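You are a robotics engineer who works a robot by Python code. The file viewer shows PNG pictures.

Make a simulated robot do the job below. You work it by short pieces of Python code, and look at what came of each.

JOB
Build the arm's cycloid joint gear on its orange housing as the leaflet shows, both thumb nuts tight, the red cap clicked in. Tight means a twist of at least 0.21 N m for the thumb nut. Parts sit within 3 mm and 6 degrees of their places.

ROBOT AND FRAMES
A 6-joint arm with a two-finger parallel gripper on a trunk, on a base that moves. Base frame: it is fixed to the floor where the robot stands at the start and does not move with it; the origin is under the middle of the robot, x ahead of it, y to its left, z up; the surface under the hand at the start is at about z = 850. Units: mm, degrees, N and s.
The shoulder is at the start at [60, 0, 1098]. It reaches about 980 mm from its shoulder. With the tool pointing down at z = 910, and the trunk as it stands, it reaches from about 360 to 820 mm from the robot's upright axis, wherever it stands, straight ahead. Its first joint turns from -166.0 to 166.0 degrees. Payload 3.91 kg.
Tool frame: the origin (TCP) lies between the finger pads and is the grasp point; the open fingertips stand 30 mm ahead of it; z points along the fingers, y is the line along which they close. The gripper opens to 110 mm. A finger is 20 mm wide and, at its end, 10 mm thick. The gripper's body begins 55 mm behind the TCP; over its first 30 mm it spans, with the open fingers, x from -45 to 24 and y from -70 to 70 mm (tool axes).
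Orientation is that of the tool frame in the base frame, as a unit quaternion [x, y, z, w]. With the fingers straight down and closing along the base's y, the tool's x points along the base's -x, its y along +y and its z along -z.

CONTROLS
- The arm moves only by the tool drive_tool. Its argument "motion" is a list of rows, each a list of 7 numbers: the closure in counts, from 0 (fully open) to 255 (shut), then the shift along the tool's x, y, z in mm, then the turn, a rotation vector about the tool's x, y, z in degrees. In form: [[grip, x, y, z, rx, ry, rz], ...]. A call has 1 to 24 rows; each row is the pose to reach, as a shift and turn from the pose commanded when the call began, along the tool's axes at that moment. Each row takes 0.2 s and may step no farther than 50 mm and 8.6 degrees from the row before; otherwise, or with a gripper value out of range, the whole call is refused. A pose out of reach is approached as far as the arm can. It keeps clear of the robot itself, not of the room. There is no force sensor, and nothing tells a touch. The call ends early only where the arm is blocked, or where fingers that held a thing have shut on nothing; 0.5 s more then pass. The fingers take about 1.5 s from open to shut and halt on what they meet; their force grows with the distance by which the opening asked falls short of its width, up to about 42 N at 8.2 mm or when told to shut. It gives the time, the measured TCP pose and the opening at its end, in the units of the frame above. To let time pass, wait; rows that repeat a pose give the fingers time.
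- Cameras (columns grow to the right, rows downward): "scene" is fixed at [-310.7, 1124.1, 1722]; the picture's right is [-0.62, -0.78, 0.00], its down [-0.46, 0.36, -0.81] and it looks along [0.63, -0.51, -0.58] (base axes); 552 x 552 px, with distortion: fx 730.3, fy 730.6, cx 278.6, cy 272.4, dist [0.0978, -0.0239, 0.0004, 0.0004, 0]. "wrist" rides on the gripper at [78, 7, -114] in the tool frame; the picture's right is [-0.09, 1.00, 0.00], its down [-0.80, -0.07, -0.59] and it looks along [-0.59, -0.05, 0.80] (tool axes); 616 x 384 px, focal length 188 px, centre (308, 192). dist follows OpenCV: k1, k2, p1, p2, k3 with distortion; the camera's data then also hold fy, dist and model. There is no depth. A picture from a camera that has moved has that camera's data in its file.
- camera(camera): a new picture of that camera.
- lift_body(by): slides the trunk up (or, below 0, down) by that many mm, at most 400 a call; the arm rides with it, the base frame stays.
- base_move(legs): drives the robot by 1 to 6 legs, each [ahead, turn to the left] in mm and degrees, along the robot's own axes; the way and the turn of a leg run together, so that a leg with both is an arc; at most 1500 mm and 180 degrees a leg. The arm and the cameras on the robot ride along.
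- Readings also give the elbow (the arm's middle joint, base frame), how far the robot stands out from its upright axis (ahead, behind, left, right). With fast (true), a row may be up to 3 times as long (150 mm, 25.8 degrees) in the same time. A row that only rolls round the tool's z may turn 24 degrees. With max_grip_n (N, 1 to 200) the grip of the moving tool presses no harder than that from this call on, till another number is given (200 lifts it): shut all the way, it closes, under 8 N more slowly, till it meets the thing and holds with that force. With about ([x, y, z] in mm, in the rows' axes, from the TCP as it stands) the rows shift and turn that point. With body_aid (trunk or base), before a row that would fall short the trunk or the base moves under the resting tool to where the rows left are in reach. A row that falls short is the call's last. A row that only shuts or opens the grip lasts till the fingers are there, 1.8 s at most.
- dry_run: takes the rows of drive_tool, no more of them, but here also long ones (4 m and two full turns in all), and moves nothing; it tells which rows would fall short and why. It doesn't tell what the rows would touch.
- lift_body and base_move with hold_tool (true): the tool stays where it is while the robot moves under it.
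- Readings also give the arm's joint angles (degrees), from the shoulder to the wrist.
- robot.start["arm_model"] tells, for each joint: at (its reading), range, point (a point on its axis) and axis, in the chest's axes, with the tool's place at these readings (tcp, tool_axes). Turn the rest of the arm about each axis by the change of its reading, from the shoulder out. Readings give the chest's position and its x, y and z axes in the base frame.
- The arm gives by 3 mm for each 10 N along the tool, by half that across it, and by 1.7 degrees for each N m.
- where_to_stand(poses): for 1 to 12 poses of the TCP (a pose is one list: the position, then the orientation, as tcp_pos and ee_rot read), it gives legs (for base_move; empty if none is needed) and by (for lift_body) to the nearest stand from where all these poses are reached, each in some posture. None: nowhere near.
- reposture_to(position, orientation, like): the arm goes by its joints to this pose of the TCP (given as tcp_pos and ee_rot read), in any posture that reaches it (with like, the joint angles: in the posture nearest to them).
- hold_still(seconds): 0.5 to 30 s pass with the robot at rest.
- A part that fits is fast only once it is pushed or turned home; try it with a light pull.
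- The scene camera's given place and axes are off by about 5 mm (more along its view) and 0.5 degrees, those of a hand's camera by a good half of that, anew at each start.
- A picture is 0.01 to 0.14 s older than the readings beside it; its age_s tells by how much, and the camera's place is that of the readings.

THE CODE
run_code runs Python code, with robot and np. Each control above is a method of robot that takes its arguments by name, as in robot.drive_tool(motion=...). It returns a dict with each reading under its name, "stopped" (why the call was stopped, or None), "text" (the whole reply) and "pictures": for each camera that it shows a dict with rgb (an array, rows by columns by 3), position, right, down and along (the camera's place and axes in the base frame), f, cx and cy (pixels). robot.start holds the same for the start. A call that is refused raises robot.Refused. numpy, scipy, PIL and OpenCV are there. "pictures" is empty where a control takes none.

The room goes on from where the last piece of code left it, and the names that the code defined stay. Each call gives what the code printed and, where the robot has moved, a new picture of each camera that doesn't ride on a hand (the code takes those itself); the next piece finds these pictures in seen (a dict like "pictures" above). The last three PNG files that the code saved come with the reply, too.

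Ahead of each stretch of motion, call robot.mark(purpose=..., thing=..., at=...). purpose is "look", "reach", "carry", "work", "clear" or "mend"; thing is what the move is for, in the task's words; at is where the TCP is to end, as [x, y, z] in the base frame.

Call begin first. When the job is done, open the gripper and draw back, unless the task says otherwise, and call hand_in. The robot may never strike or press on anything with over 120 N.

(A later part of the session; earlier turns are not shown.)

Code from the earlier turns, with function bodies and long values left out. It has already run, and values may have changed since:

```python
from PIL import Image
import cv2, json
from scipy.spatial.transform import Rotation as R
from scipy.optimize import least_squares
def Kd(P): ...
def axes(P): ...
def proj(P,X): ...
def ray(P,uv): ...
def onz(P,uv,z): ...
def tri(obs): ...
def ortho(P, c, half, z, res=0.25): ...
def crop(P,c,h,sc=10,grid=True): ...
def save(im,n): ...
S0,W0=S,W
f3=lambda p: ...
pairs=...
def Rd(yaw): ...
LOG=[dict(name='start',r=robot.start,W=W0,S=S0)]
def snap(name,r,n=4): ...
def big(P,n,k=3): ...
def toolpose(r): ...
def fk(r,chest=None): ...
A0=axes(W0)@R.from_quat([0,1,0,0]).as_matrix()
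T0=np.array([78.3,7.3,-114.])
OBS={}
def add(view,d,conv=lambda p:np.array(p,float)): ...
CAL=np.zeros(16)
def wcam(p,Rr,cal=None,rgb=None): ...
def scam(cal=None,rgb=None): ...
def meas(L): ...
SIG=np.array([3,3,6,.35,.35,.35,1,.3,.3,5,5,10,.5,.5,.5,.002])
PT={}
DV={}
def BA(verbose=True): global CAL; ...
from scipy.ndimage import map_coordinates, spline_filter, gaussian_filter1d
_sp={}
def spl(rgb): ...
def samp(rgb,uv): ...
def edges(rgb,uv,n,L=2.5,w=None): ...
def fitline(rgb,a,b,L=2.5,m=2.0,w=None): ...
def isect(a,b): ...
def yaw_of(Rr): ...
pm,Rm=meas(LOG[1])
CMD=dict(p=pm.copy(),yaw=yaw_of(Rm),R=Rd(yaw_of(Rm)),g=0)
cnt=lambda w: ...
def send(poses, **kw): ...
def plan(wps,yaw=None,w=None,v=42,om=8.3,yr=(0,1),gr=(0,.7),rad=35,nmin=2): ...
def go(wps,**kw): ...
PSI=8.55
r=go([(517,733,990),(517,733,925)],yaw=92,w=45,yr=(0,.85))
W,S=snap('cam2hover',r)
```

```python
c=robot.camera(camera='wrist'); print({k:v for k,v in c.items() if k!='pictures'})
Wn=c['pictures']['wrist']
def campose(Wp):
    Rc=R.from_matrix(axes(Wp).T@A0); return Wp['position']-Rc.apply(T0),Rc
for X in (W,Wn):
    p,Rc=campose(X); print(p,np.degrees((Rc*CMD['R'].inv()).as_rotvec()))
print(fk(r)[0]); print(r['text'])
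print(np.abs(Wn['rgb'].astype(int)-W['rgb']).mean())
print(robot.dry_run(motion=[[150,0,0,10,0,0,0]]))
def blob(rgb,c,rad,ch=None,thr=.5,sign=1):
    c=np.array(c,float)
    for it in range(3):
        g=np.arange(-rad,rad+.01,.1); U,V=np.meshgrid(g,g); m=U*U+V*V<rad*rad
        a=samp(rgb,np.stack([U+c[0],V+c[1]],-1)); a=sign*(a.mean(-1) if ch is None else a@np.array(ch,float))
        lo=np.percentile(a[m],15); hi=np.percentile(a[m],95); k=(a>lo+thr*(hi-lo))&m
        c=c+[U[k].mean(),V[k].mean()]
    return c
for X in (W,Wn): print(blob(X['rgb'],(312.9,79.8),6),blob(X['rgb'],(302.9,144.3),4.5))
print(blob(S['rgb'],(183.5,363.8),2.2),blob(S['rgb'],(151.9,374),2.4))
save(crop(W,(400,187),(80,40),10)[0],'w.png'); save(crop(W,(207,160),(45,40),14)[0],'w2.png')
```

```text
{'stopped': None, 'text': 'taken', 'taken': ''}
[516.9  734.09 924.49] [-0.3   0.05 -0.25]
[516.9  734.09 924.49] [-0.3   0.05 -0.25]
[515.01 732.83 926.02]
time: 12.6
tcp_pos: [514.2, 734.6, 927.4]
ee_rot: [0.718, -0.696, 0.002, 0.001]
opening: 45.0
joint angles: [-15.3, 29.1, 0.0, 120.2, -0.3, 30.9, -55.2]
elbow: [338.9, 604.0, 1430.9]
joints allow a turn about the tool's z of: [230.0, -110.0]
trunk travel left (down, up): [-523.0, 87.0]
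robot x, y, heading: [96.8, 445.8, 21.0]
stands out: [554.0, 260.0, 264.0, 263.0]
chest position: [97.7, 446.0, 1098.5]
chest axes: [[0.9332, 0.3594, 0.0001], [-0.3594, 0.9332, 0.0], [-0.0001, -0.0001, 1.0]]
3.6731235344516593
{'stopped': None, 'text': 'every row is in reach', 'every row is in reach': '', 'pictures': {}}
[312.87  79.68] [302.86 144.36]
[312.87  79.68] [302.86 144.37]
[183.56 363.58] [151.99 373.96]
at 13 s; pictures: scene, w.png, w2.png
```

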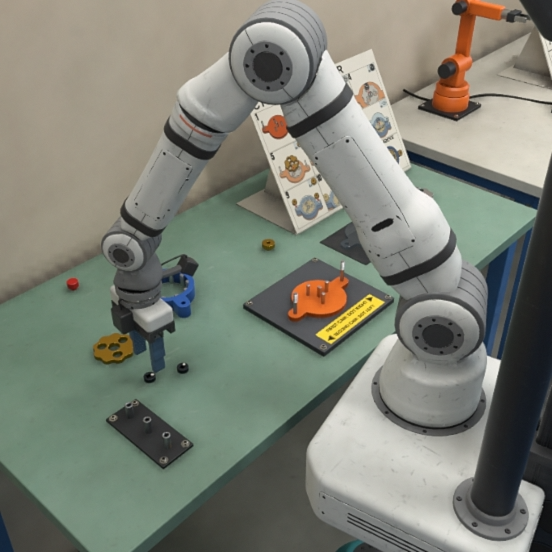

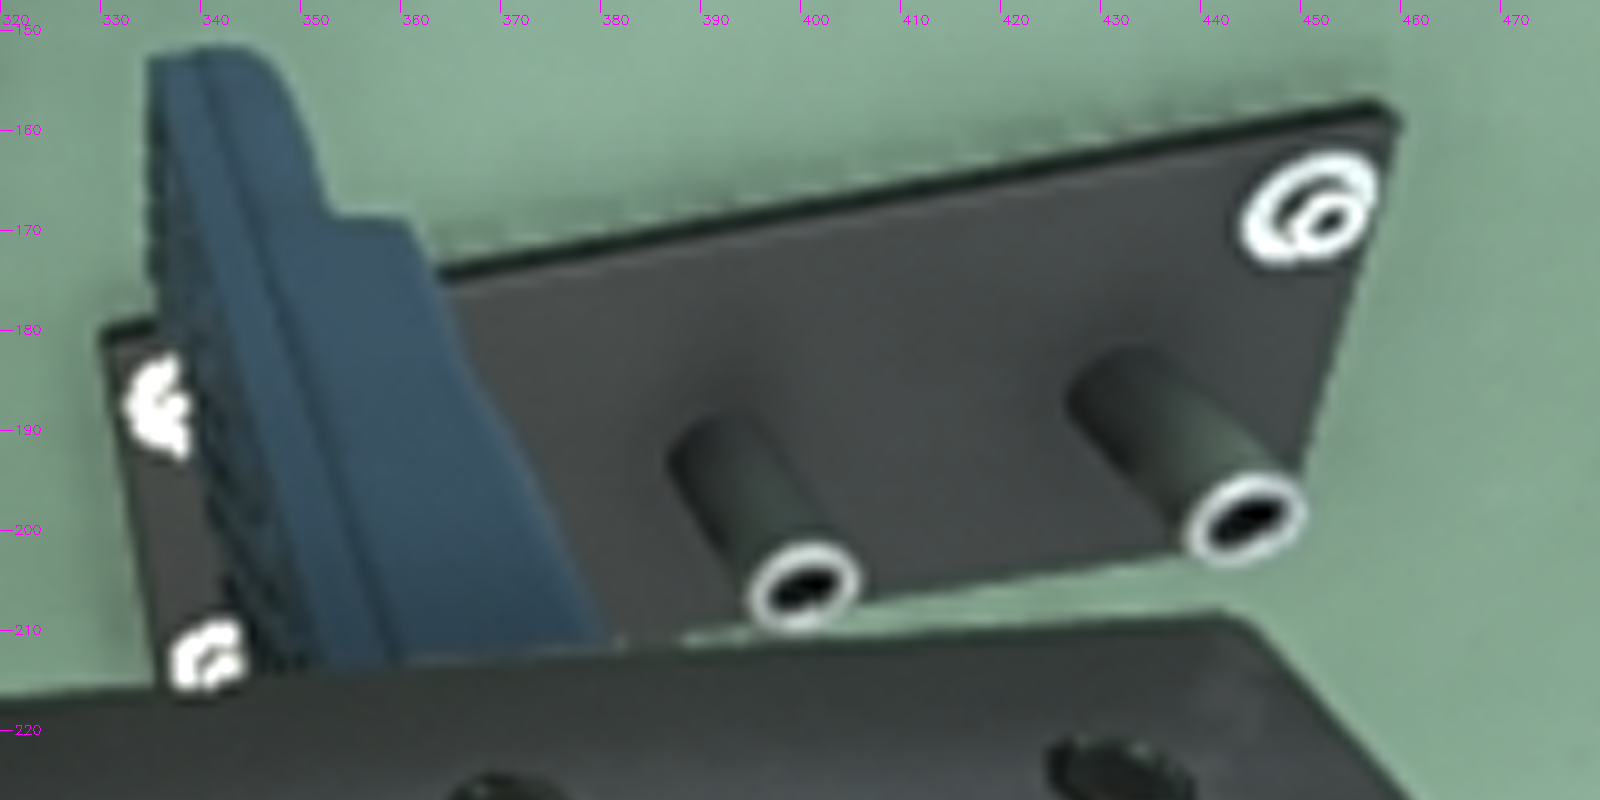

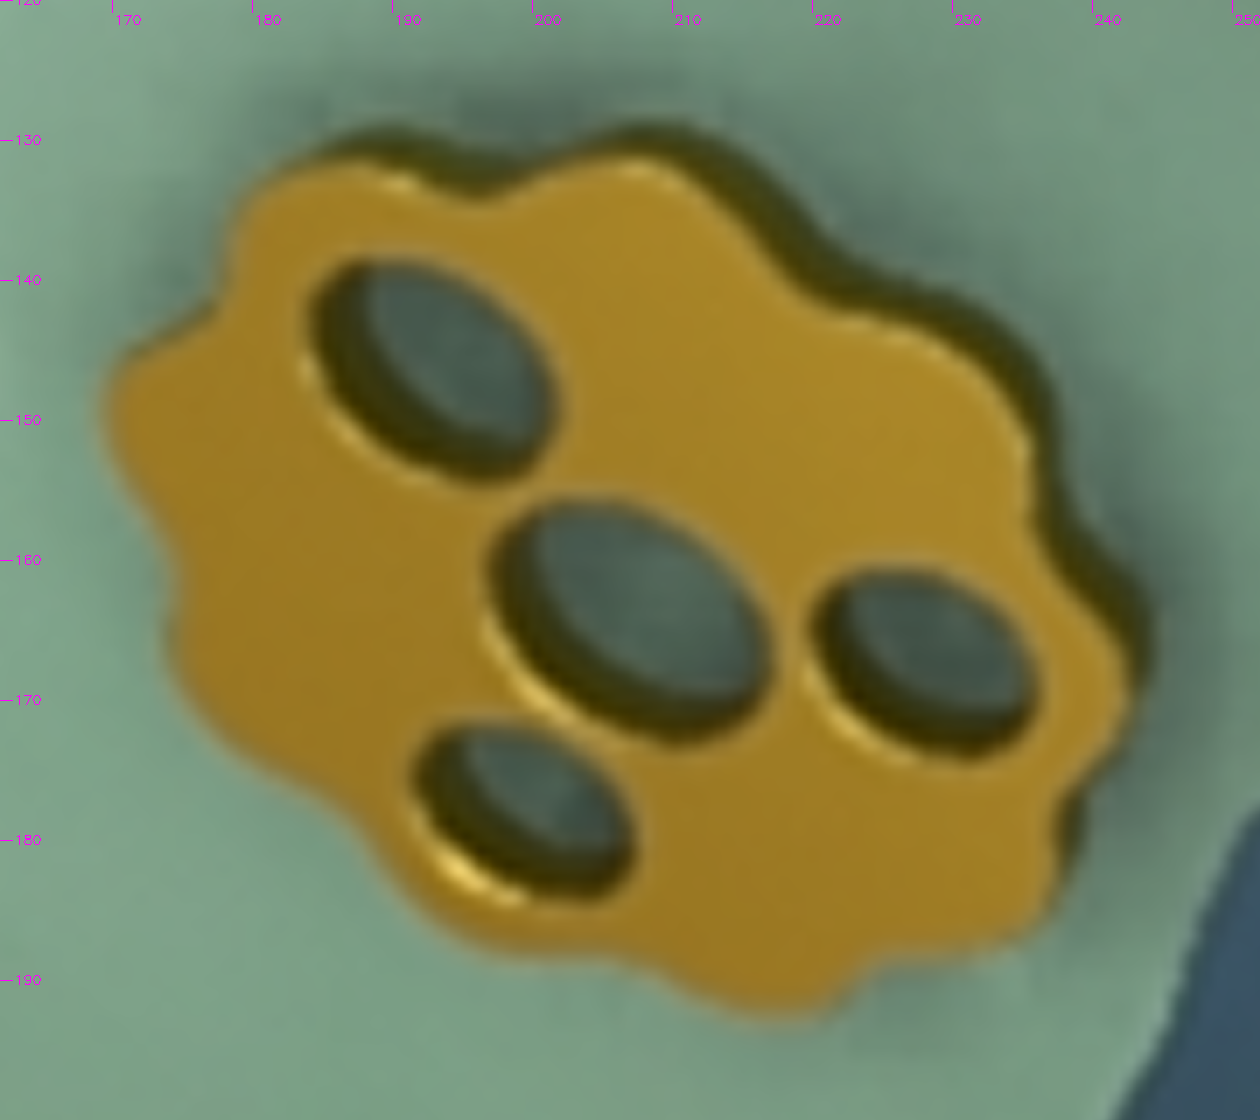

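```python
add(2,dict(dot1=(312.87,79.68),dot2=(302.86,144.36),sl2=(400.3,205.6),sl3=(444.5,198.9),rs1=(451,167.9),brass=(207,164.6)))
add('S',dict(dot1=(183.56,363.6),dot2=(152,374),brass=(113.6,346.3),sl1=(128.4,404.5),ringe2=(182.9,302.3)))
def chest():
    rs=[L['r'] for L in LOG[1:]]
    return np.mean([r['chest position'] for r in rs],0),np.mean([r['chest axes'] for r in rs],0)
def fk2(r):
    if r is robot.start: return fk(r)
    c,a=chest(); c=c.copy()
    if abs(r['chest position'][2]-c[2])>1: c[2]=r['chest position'][2]
    return fk({**r,'chest position':c,'chest axes':a})
def meas(L):
    p,Rr=toolpose(L['r']); Rc=R.from_matrix(axes(L['W']).T@A0); pf,Rf=fk2(L['r'])
    Rm=R.concatenate([Rr,Rc,Rf]).mean(); pc=L['W']['position']-Rm.apply(T0)
    return (p+pc+pf)/3,Rm
FING=[(109.7,1,-1,(237.7,161.0)),(109.7,-1,-1,(244.5,180.65)),(109.7,1,1,(375.8,148.7)),(109.7,-1,1,(372.95,169.95)),(45,1,-1,(276.9,157.8)),(45,1,1,(334.8,152.8))]
SF=[(2,45,1,-1,(145.8,349.2)),(2,45,-1,-1,(136.3,354.6))]
CAL=np.r_[CAL[:16],0,0,0]; SIG=np.array([3,3,6,.35,.35,.35,1,.3,.3,5,5,10,.5,.5,.5,.002,.6,1,.5])
GROUPS=[['scr1','scr2','scr3','scr4'],['matNL','matFL','matNR','matFR'],['labFL','labFR','labNL','labNR'],['rs1','rs2','rs3','rs4'],['sl1','sl2','sl3'],['nutA','nutB'],['silver','brass'],['studL','studR'],['pin0','pin1','pin2'],['dot1','dot2'],['ringe1','ringe2']]
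def BA(verbose=True):
    global CAL
    N=19
    names=[k for k in OBS if len(OBS[k])>1]; views=sorted({v for k in names for v in OBS[k] if v!='S'})
    M={v:meas(LOG[v]) for v in views}
    def tp(x,v):
        i=views.index(v); d=x[N+6*i:N+6+6*i]; return M[v][0]+d[:3],R.from_rotvec(np.radians(d[3:]))*M[v][1]
    def cams(x):
        C={'S':scam(x[:N])}
        for v in views: C[v]=wcam(*tp(x,v),x[:N])
        return C
    n0=N+6*len(views); x0=np.r_[CAL,np.zeros(6*len(views))]; C=cams(x0)
    x0=np.r_[x0,np.concatenate([tri([(C[v],u) for v,u in OBS[k].items()])[0] for k in names])]
    idx={v:[i for i,k in enumerate(names) if v in OBS[k]] for v in C}
    UV={v:np.array([OBS[names[i]][v] for i in idx[v]]) for v in C}
    def f(x):
        C=cams(x); X=x[n0:].reshape(-1,3)
        res=[x[:N]/SIG,x[N:n0]/np.tile([.5,.5,.5,.05,.05,.05],len(views))]
        for v in C: res.append(((proj(C[v],X[idx[v]])-UV[v])/.3).ravel())
        for g in GROUPS:
            z=np.array([X[names.index(k),2] for k in g if k in names]); res.append((z-z.mean())/.2)
        fp=lambda o,sx,sy:np.array([sx*(10+x[16]),sy*(o/2+x[17]),30+x[18]])
        Pt=wcam(np.zeros(3),R.identity(),x[:N])
        res.append(((proj(Pt,[fp(*a[:3]) for a in FING])-np.array([a[3] for a in FING]))/.3).ravel())
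        res.append((proj(Pt,[0,0,1e7])[0]-[306.9,54])/.5)
        for v,o,sx,sy,uv in SF:
            p,Q=tp(x,v); res.append((proj(C['S'],p+Q.apply(fp(o,sx,sy)))[0]-uv)/.4)
        return np.concatenate(res)
    s=least_squares(f,x0,loss='soft_l1',f_scale=2,x_scale='jac'); x=s.x; CAL=x[:N]
    sd=np.sqrt(np.diag(np.linalg.inv(s.jac.T@s.jac)))
    C=cams(x)
    for i,v in enumerate(views): LOG[v]['pose']=tp(x,v); print('view',v,x[N+6*i:N+6+6*i],tp(x,v)[0])
    for i,k in enumerate(names):
        PT[k]=x[n0+3*i:n0+3*i+3]
        if verbose: print(k,PT[k],sd[n0+3*i:n0+3*i+3],{v:round(float(np.linalg.norm(proj(C[v],PT[k])[0]-u)),1) for v,u in OBS[k].items()})
    print('cal',CAL,CAL[15]); print('sd',sd[:N]); print(s.fun[-18:])
BA()
def VC(i):
    L=LOG[i]; return wcam(*L.get('pose',None) or meas(L),rgb=L['W']['rgb'])
def SC(i): return scam(rgb=LOG[i]['S']['rgb'])
z=PT['dot2'][2]
save(np.hstack([ortho(VC(2),PT[k][:2],16,z,0.04) for k in('dot2','dot1')]),'w.png')
```

```text
view 0 [-0.08 -0.18 -0.15  0.01  0.02 -0.03] [ 437.62   30.2  1127.21]
view 1 [-0.12  0.4  -0.33 -0.01 -0.02  0.02] [ 495.18  631.92 1127.25]
view 2 [ 0.19 -0.18  0.48 -0.    0.    0.02] [515.55 733.8  926.43]
nutA [464.4  172.73 863.8 ] [0.75 0.72 1.22] {'S': 0.1, 0: 0.1}
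coverhub [603.06 139.11 871.62] [0.89 0.87 1.26] {'S': 0.4, 0: 0.1, 1: 0.3}
silver [647.95 -62.57 858.08] [1.28 1.17 1.13] {'S': 0.0, 0: 0.0}
studR [500.24 315.84 916.95] [0.58 0.62 0.96] {'S': 1.0, 0: 0.1, 1: 0.6}
studL [480.07 450.27 916.89] [0.54 0.57 0.97] {'S': 1.0, 0: 0.2, 1: 0.6}
scr1 [414.92 274.44 862.92] [0.65 0.69 0.99] {'S': 0.3, 0: 0.3}
scr2 [386.02 464.37 862.9 ] [0.65 0.69 0.99] {'S': 0.3, 0: 0.1}
scr3 [565.43 491.86 862.82] [0.64 0.59 0.99] {'S': 0.1, 0: 0.1, 1: 0.2}
scr4 [594.5  301.4  862.75] [0.72 0.72 0.99] {'S': 0.1, 0: 0.4, 1: 0.2}
cap [830.71 720.89 865.62] [1.25 0.96 1.41] {'S': 0.2, 0: 0.4}
shaft [490.24 383.45 893.49] [0.55 0.55 0.98] {'S': 0.2, 0: 0.1, 1: 0.2}
pin0 [493.36 361.88 893.92] [0.57 0.56 0.94] {'S': 0.5, 0: 0.3, 1: 0.0}
pin1 [507.13 396.52 893.97] [0.56 0.56 0.95] {'S': 0.4, 0: 0.1, 1: 0.2}
pin2 [470.31 390.91 894.02] [0.54 0.55 0.94] {'S': 0.5, 0: 0.1, 1: 0.1}
rs1 [361.04 767.08 856.96] [0.58 0.57 0.92] {'S': 0.3, 1: 0.0, 2: 0.1}
rs2 [355.03 808.54 856.99] [0.63 0.65 0.93] {'S': 0.1, 1: 0.1}
rs3 [481.23 784.37 857.02] [0.67 0.66 0.93] {'S': 0.2, 1: 0.2}
rs4 [475.66 826.62 857.  ] [0.67 0.69 0.93] {'S': 0.1, 1: 0.1}
nutB [702.47 338.47 863.79] [1.21 1.05 1.25] {'S': 0.2, 1: 0.1}
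sl1 [462.58 803.32 880.88] [0.63 0.65 0.91] {'S': 0.1, 1: 0.1}
sl2 [418.06 796.78 880.86] [0.54 0.6  0.9 ] {'S': 0.1, 1: 0.1, 2: 0.1}
sl3 [373.63 790.13 880.88] [0.57 0.59 0.9 ] {'S': 0.2, 1: 0.1, 2: 0.1}
ringe1 [764.72 582.78 876.71] [1.04 0.76 1.16] {'S': 0.1, 0: 0.9, 1: 0.3}
ringe2 [629.46 596.03 876.52] [0.78 0.64 1.14] {'S': 0.3, 0: 0.4, 1: 0.1}
brass [621.85 746.33 858.07] [0.73 0.63 1.11] {'S': 0.0, 1: 0.1, 2: 0.0}
dot1 [506.81 675.69 858.75] [0.48 0.5  0.97] {'S': 0.1, 1: 0.1, 2: 0.1}
dot2 [519.02 730.03 858.72] [0.51 0.55 0.97] {'S': 0.1, 1: 0.1, 2: 0.0}
matNL [528.06 221.93 850.38] [0.72 0.73 1.13] {'S': 0.3, 0: 0.3, 1: 0.4}
matFL [649.62 240.59 850.42] [0.99 0.97 1.15] {'S': 0.4, 1: 0.2}
matNR [555.82  35.34 850.46] [0.97 0.9  1.15] {'S': 0.2, 0: 0.1}
matFR [678.07  53.23 850.47] [1.27 1.08 1.15] {'S': 0.4, 0: 0.5}
labFL [421.   453.83 862.31] [0.55 0.63 0.99] {'S': 1.3, 0: 0.2, 1: 0.6}
labFR [444.71 294.95 862.26] [0.65 0.67 0.99] {'S': 0.1, 0: 0.1}
labNR [408.84 288.62 862.23] [0.69 0.69 0.99] {'S': 0.5, 0: 0.4}
labNL [384.25 448.09 862.12] [0.64 0.69 0.99] {'S': 0.5, 0: 0.1}
cal [ 0.25 -0.22  6.41 -0.24 -0.02 -0.32 -0.36  0.13  0.07  1.03 -4.17 -0.98  0.57 -0.07 -0.14 -0.   -0.46  0.87 -0.  ] -0.00025696087845094375
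sd [0.27 0.42 0.9  0.1  0.07 0.06 0.48 0.25 0.28 2.17 2.58 2.17 0.11 0.09 0.07 0.   0.12 0.21 0.5 ]
[ 0.11  0.14  0.01 -0.28  0.09  1.24  0.4   0.64 -0.52 -0.47 -0.49 -0.54 -0.29  0.14  1.12  0.86  0.09  0.3 ]
at 13 s; pictures: w.png
```

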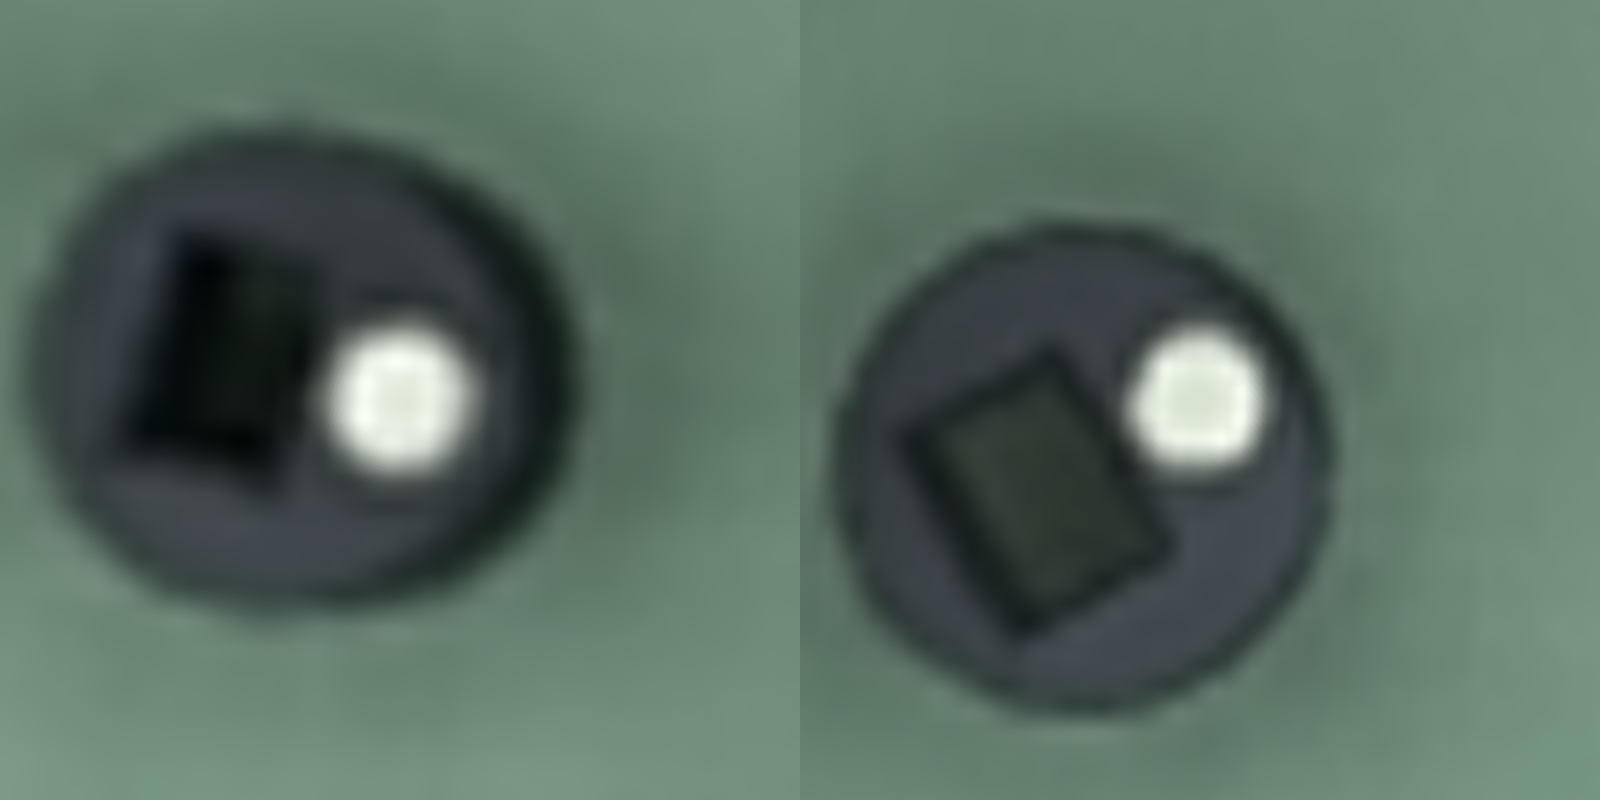

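```python
def rot2(a): a=np.radians(a); return np.array([[np.cos(a),-np.sin(a)],[np.sin(a),np.cos(a)]])
def uvec(a): a=np.radians(a); return np.array([np.cos(a),np.sin(a)])
def circ(c,rad,z,n=48,a0=0,a1=360):
    a=np.radians(a0+(a1-a0)*(np.arange(n)+.5)/n)
    return np.c_[c[0]+rad*np.cos(a),c[1]+rad*np.sin(a),np.full(n,z),-np.sin(a),np.cos(a),np.zeros(n)]
def seg(a,b,n=8,m=.15):
    a=np.array(a,float); b=np.array(b,float); t=np.linspace(m,1-m,n)[:,None]; d=(b-a)/np.linalg.norm(b-a)
    return np.c_[a+t*(b-a),np.tile(d,(n,1))]
def rect(c,hx,hy,z,n=8,m=.2):
    q=[(c[0]+hx,c[1]-hy,z),(c[0]+hx,c[1]+hy,z),(c[0]-hx,c[1]+hy,z),(c[0]-hx,c[1]-hy,z)]
    return np.vstack([seg(q[i],q[(i+1)%4],n,m) for i in range(4)])
def place(M,x,y,a,z=0):
    M=M.copy(); Q=rot2(a); M[:,:2]=M[:,:2]@Q.T+[x,y]; M[:,3:5]=M[:,3:5]@Q.T; M[:,2]+=z; return M
def facing(M,P):  # outward normal (ccw curve) faces the camera
    n=np.c_[M[:,4],-M[:,3]]; return ((P['position'][:2]-M[:,:2])*n).sum(1)>0
def sil(M,P,zb):
    M=M.copy(); M[facing(M,P),2]=zb; return M
def pn(P,M):
    uv=proj(P,M[:,:3]); t=proj(P,M[:,:3]+.05*M[:,3:6])-uv; t/=np.linalg.norm(t,axis=1)[:,None]+1e-12
    return uv,np.c_[-t[:,1],t[:,0]]   # outward for ccw curves seen from above
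def fit(P,model,x0,Ls=(2.5,1.5,1.2),smin=4,mask=None,w=None,prior=None,quiet=False):
    x=np.array(x0,float); cam=(lambda x:P(x)) if callable(P) else (lambda x:P)
    for L in Ls:
        Pc=cam(x); uv,n=pn(Pc,model(x)); e,s=edges(Pc['rgb'],uv,n,L,w); k=s>smin
        if mask is not None: k&=mask(uv)
        def f(y):
            r_=((proj(cam(y),model(y)[k,:3])-e[k])*n[k]).sum(1)
            return r_ if prior is None else np.r_[r_,(y-np.array(x0))/np.array(prior)*.3]
        sol=least_squares(f,x,loss='cauchy',f_scale=.3,diff_step=None,x_scale='jac'); x=sol.x
    if not quiet: print('fit',x,'n',k.sum(),'/',len(k),'med',round(float(np.median(np.abs(sol.fun))),3))
    return x
def over(P,M,c=None,h=None,sc=None,col=(255,0,0)):
    uv=proj(P,M[:,:3])
    if c is None: c=(uv.min(0)+uv.max(0))/2
    if h is None: h=int((uv.max(0)-uv.min(0)).max()/2+8)
    if sc is None: sc=max(2,int(450/np.max(h)))
    im,(u0,v0,sc)=crop(P,c,h,sc)
    for u,v in uv: cv2.circle(im,(int(round((u-u0)*sc)),int(round((v-v0)*sc))),1,col,-1)
    return im
P=VC(2); ZT=850.2
def cam_model(x,P):
    M=place(np.vstack([circ((0,0),x[3],ZT+8,64),rect((-x[4],0),x[5],x[6],ZT+8),circ((x[7],0),x[8],ZT+8.3,24)]),*x[:3])
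    M[:64]=sil(M[:64],P,ZT); return M
xc2=fit(P,lambda x:cam_model(x,P),[520.4,735.4,-105,10,2,3.5,4.6,5.5,2.8],prior=[9,9,30,1,1,1,1,1,1])
xc1=fit(P,lambda x:cam_model(x,P),[504,680.4,-59,10,2,3.5,4.6,5.5,2.8],prior=[9,9,30,1,1,1,1,1,1])
save(np.hstack([over(P,cam_model(x,P),h=18,sc=22) for x in (xc2,xc1)]),'w.png')
```

```text
fit [ 520.3   735.62 -103.25    9.74    0.84    3.99    4.62    5.64    2.72] n 120 / 120 med 0.051
fit [503.95 680.66 -59.81   9.93   1.46   4.52   5.04   5.62   2.61] n 117 / 120 med 0.098
at 13 s; pictures: w.png
```

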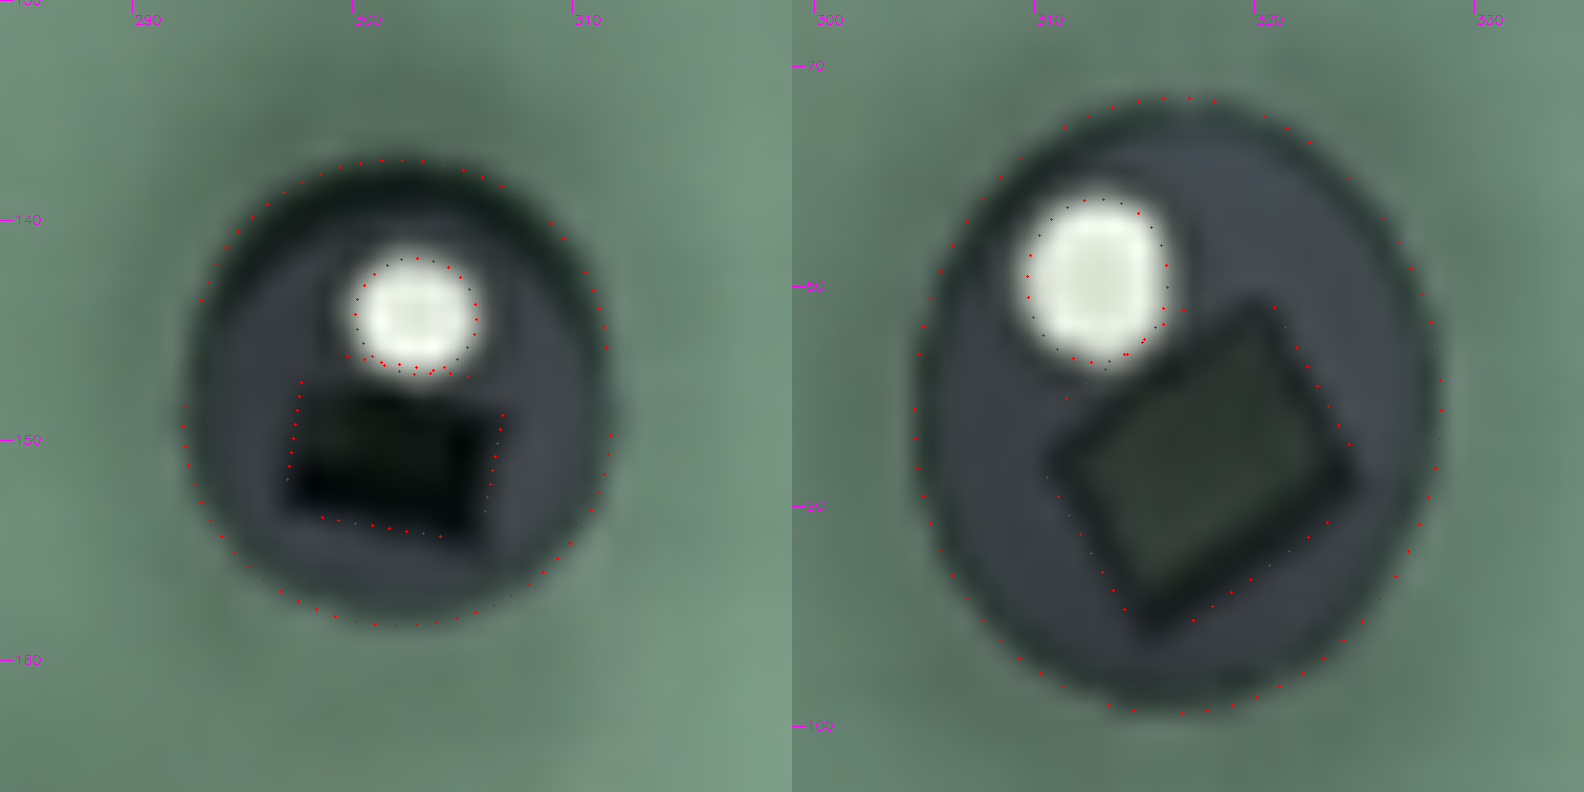

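```python
err=LOG[2]['pose'][0]-CMD['p']
t=xc2[:2]+2.5*uvec(xc2[2])-err[:2]*.8
robot.mark(purpose='reach',thing='first cam',at=[*t,882])
r=go([(*t,900),(*t,881.4)],yaw=xc2[2]+180+.2,w=32,v=14,yr=(0,.6),max_grip_n=20)
W,S=snap('cam2down',r)
def show(i=-1):
    L=LOG[i]; print('tcp',toolpose(L['r'])[0]-L['cmd'][0],'cam',campose(L['W'])[0]-L['cmd'][0],'fk',fk2(L['r'])[0]-L['cmd'][0])
show()
def cam_model(x,P,z=ZT):
    M=place(np.vstack([circ((0,0),9.8,z+8,64),rect((-2,0),3.3,4.7,z+8)[8:],circ((5.63,0),2.68,z+8.3,24)]),*x[:3])
    M[:64]=sil(M[:64],P,z); return M
P=VC(3); x=fit(P,lambda x:cam_model(x,P),xc2[:3]); print(meas(LOG[3])[0])
save(over(P,cam_model(x,P),h=40,sc=12),'w2.png'); big(W,'w.png')
```

```text
t 14.2 cmd [520.89 732.55 881.4 ] 76.95 err [ 1.01  0.05 -0.5 ] rot err [-0.07  0.09  0.3 ] open 31.8 J [-14.7, 34.9, 0.0, 119.8, -0.2, 25.3, -41.2] stopped None
tcp [ 1.01  0.05 -0.5 ] cam [-0.    1.31 -1.25] fk [-0.09 -0.75  0.28]
fit [ 520.59  734.99 -102.15] n 112 / 112 med 0.16
[521.18 732.74 880.9 ]
at 14 s; pictures: scene, w2.png, w.png
```

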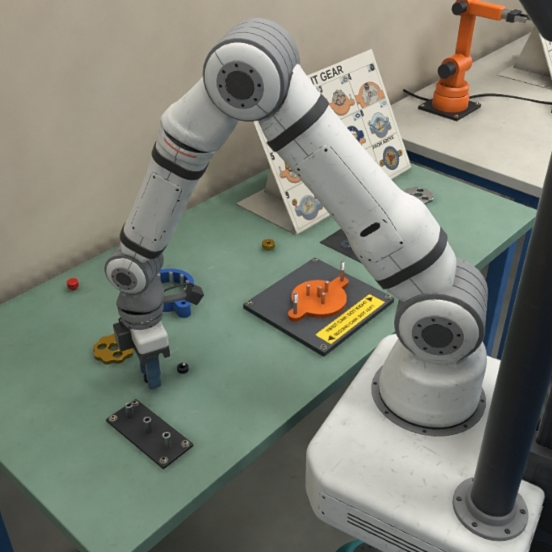

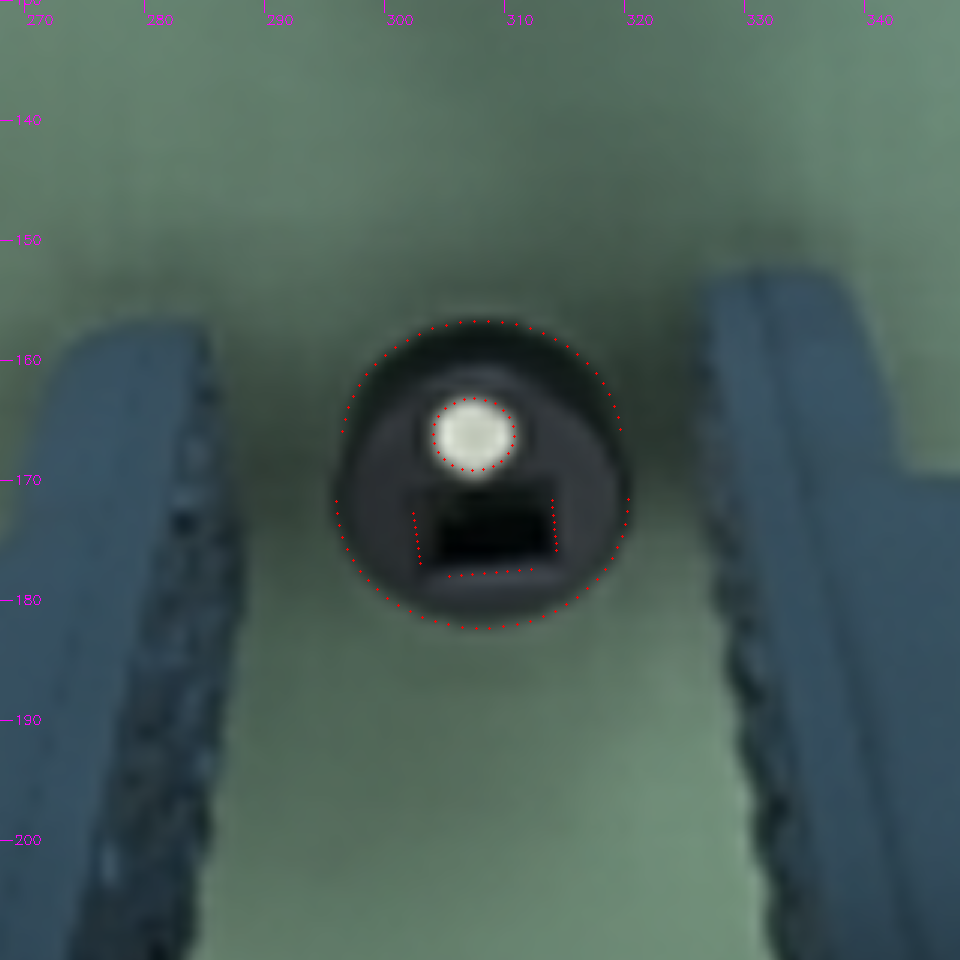

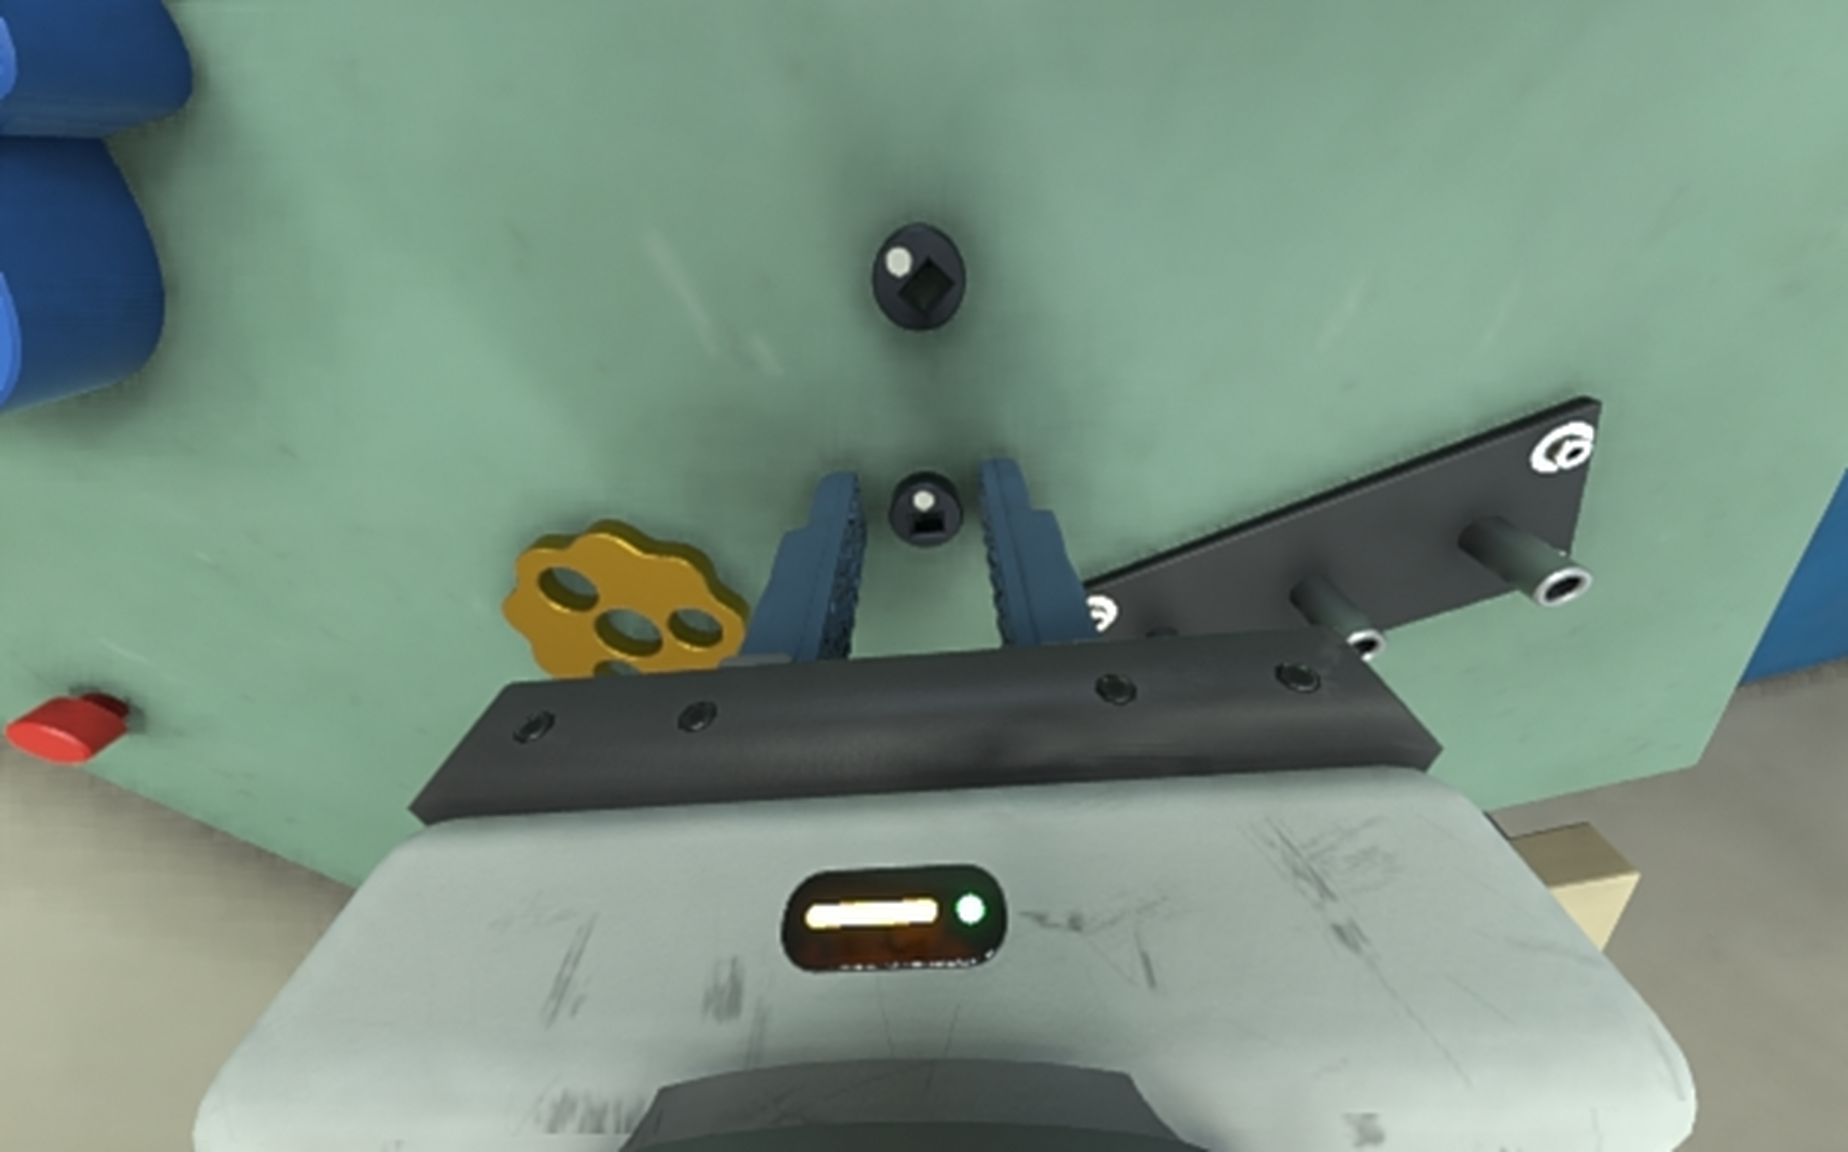

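```python
def grip(w=0,n=1,**kw): return send([(CMD['p'],CMD['yaw'],cnt(w))]*n,**kw)
r=grip(0,max_grip_n=20)
W,S=snap('cam2grip',r); show()
P=VC(4); x=fit(P,lambda x:cam_model(x,P),xc2[:3]); a=over(P,cam_model(x,P),h=30,sc=14)
assert 15<r['opening']<22
HC=(PT['studL']+PT['studR'])[:2]/2; ER=uvec(PSI-90); EF=uvec(PSI)
t=HC+4.3*ER
robot.mark(purpose='carry',thing='first cam',at=[*t,900])
r=go([(*CMD['p'][:2],985),(*t,985),(*t,956)],yaw=PSI+90,yr=(.15,.85),rad=50)
W,S=snap('cam2over',r); show()
big(W,'w.png'); save(np.hstack([a,crop(W,(308,160),30,14)[0]]),'w2.png')
```

```text
t 15.5 cmd [520.89 732.55 881.4 ] 76.95 err [ 1.01 -0.25 -0.1 ] rot err [-0.07  0.09  0.3 ] open 18.9 J [-14.7, 34.9, 0.0, 119.8, -0.2, 25.4, -41.3] stopped None
tcp [ 1.01 -0.25 -0.1 ] cam [-0.03  1.   -0.86] fk [-0.36 -1.    0.27]
fit [ 521.54  734.78 -102.  ] n 107 / 112 med 0.202
t 18.8 cmd [490.8 378.8 956. ] 98.55 err [-1.9 -0.1  0.3] rot err [ 0.1  -0.24  0.05] open 0.6 J [35.9, 15.5, 0.0, 137.3, 0.1, 27.0, -113.6] stopped stopped in row 13: the held thing left the tool; the commanded pose is now the measured one
time: 18.8
tcp_pos: [488.9, 378.7, 956.3]
ee_rot: [0.758, -0.652, 0.001, -0.002]
opening: 0.6
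joint angles: [35.9, 15.5, 0.0, 137.3, 0.1, 27.0, -113.6]
elbow: [294.9, 430.8, 1471.2]
joints allow a turn about the tool's z of: [280.0, -60.0]
trunk travel left (down, up): [-523.0, 87.0]
robot x, y, heading: [96.7, 445.8, 21.0]
stands out: [401.0, 260.0, 264.0, 305.0]
chest position: [97.9, 446.0, 1098.4]
chest axes: [[0.9331, 0.3596, -0.0001], [-0.3596, 0.9331, 0.0001], [0.0002, 0.0, 1.0]]
stopped in row 13: the held thing left the tool; the commanded pose is now the measured one
tcp [-1.9 -0.1  0.3] cam [-0.8   0.57 -0.73] fk [-1.72  0.2   1.13]
at 20 s; pictures: scene, w.png, w2.png
```

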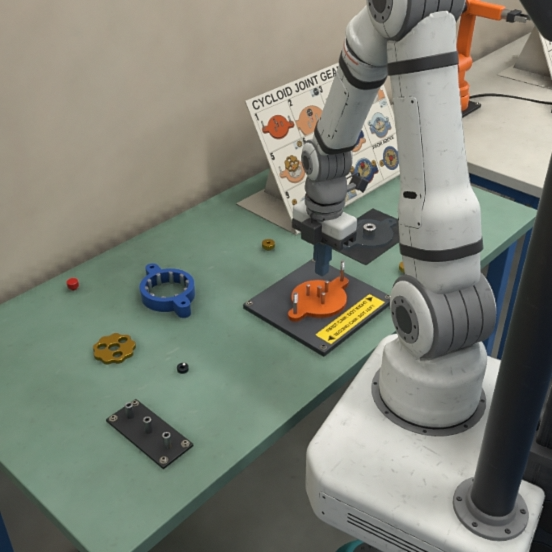

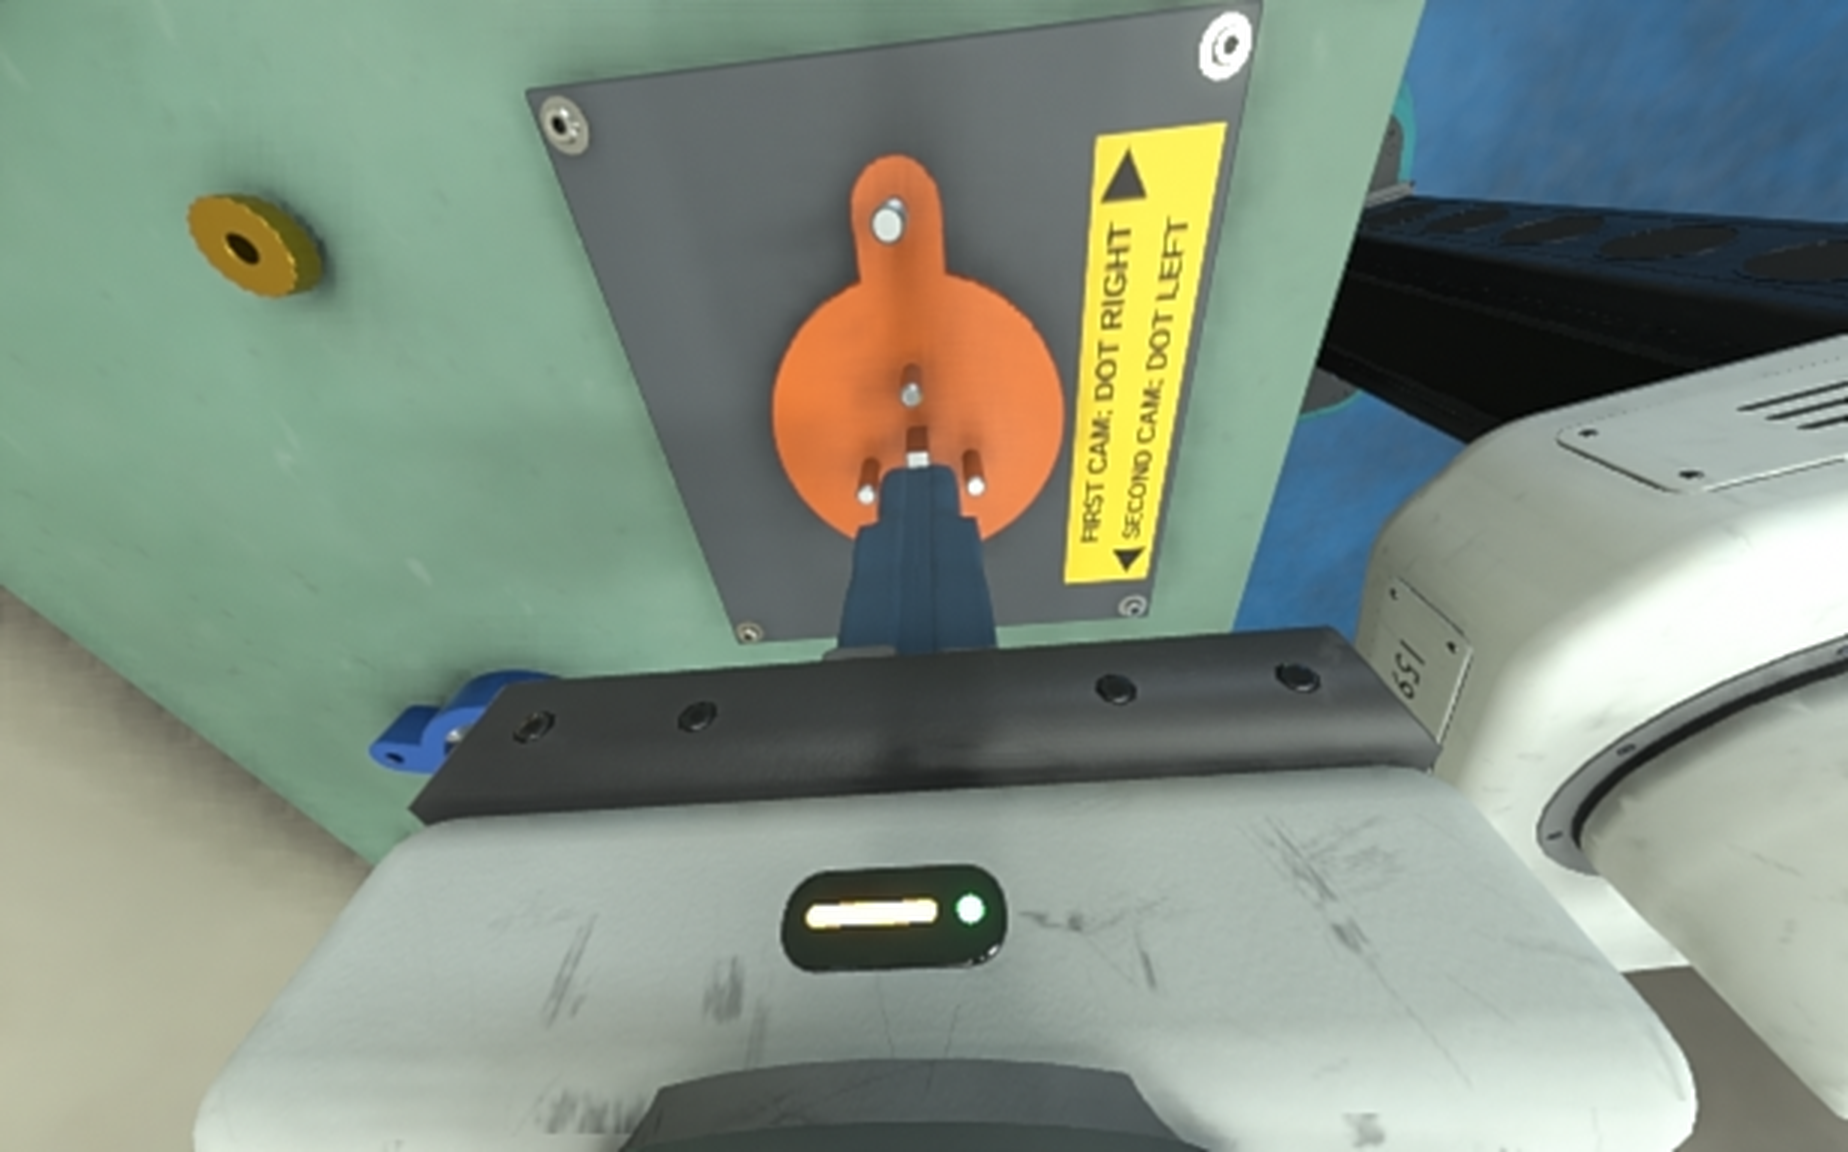

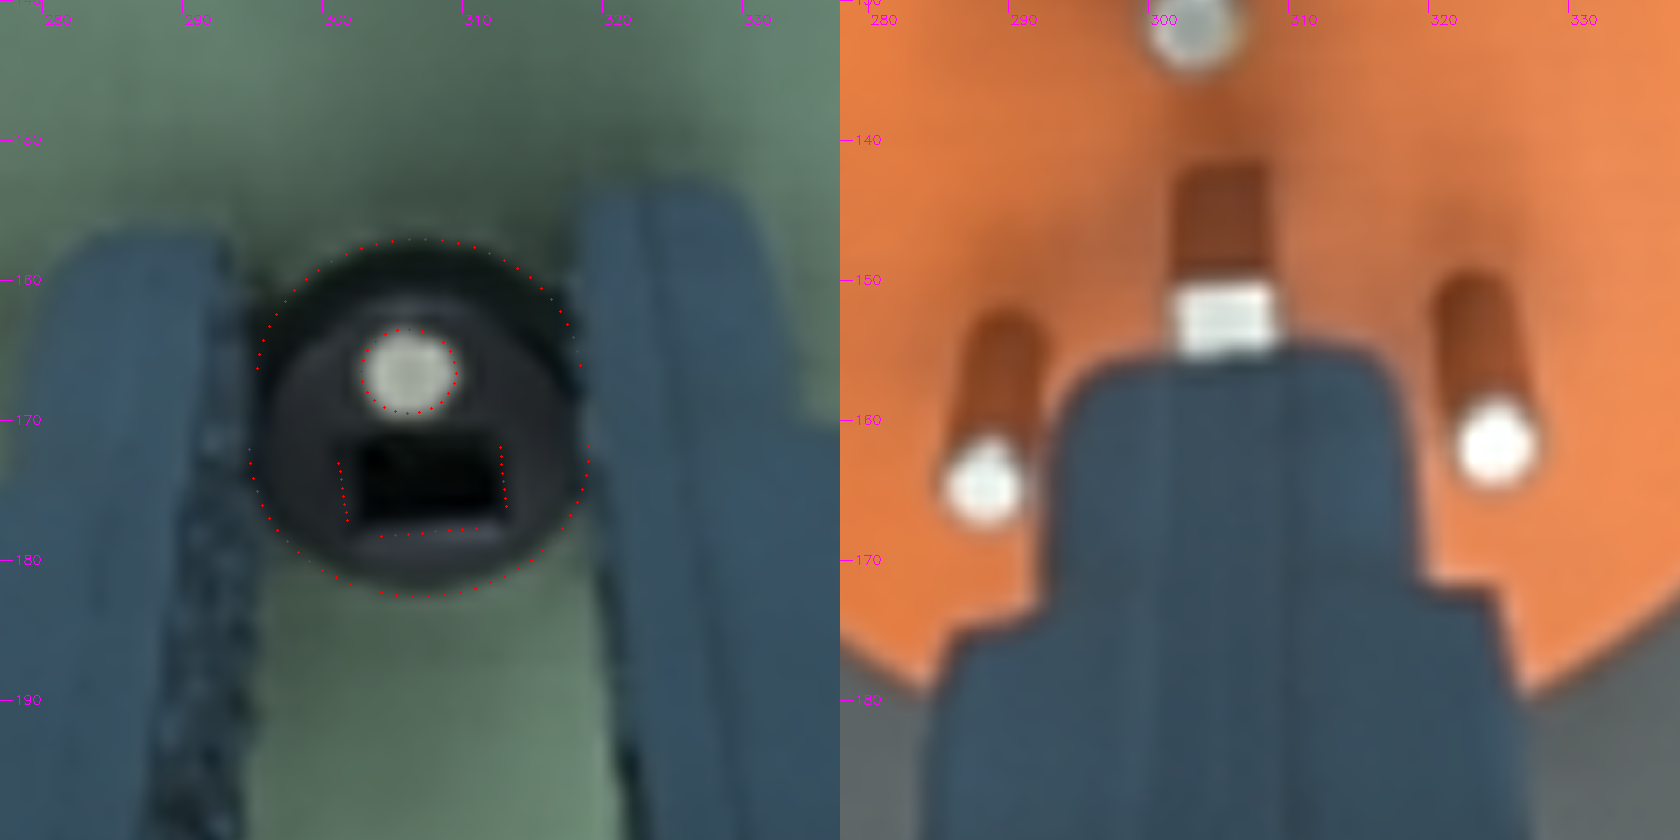

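```python
S=LOG[5]['S']; big(S,'s.png')
d=np.min([np.abs(S['rgb'].astype(int)-LOG[i]['S']['rgb']).sum(2) for i in (0,1,2,3)],0)
Image.fromarray(np.clip(d*4,0,255).astype(np.uint8)).resize((1656,1656),Image.NEAREST).save('d.png')
s2=robot.camera(camera='scene')['pictures']['scene']
d2=np.abs(cv2.GaussianBlur(s2['rgb'].astype(float)-S['rgb'],(0,0),1.5)).sum(2); print(d2.max(),np.unravel_index(d2.argmax(),d2.shape))
im=crop(LOG[5]['W'],(500,120),(115,120),6)[0]
save((255*(im/255.)**.6).astype(np.uint8),'w.png')
```

```text
21.781419990997307 (np.int64(539), np.int64(531))
at 23 s; pictures: s.png, d.png, w.png
```

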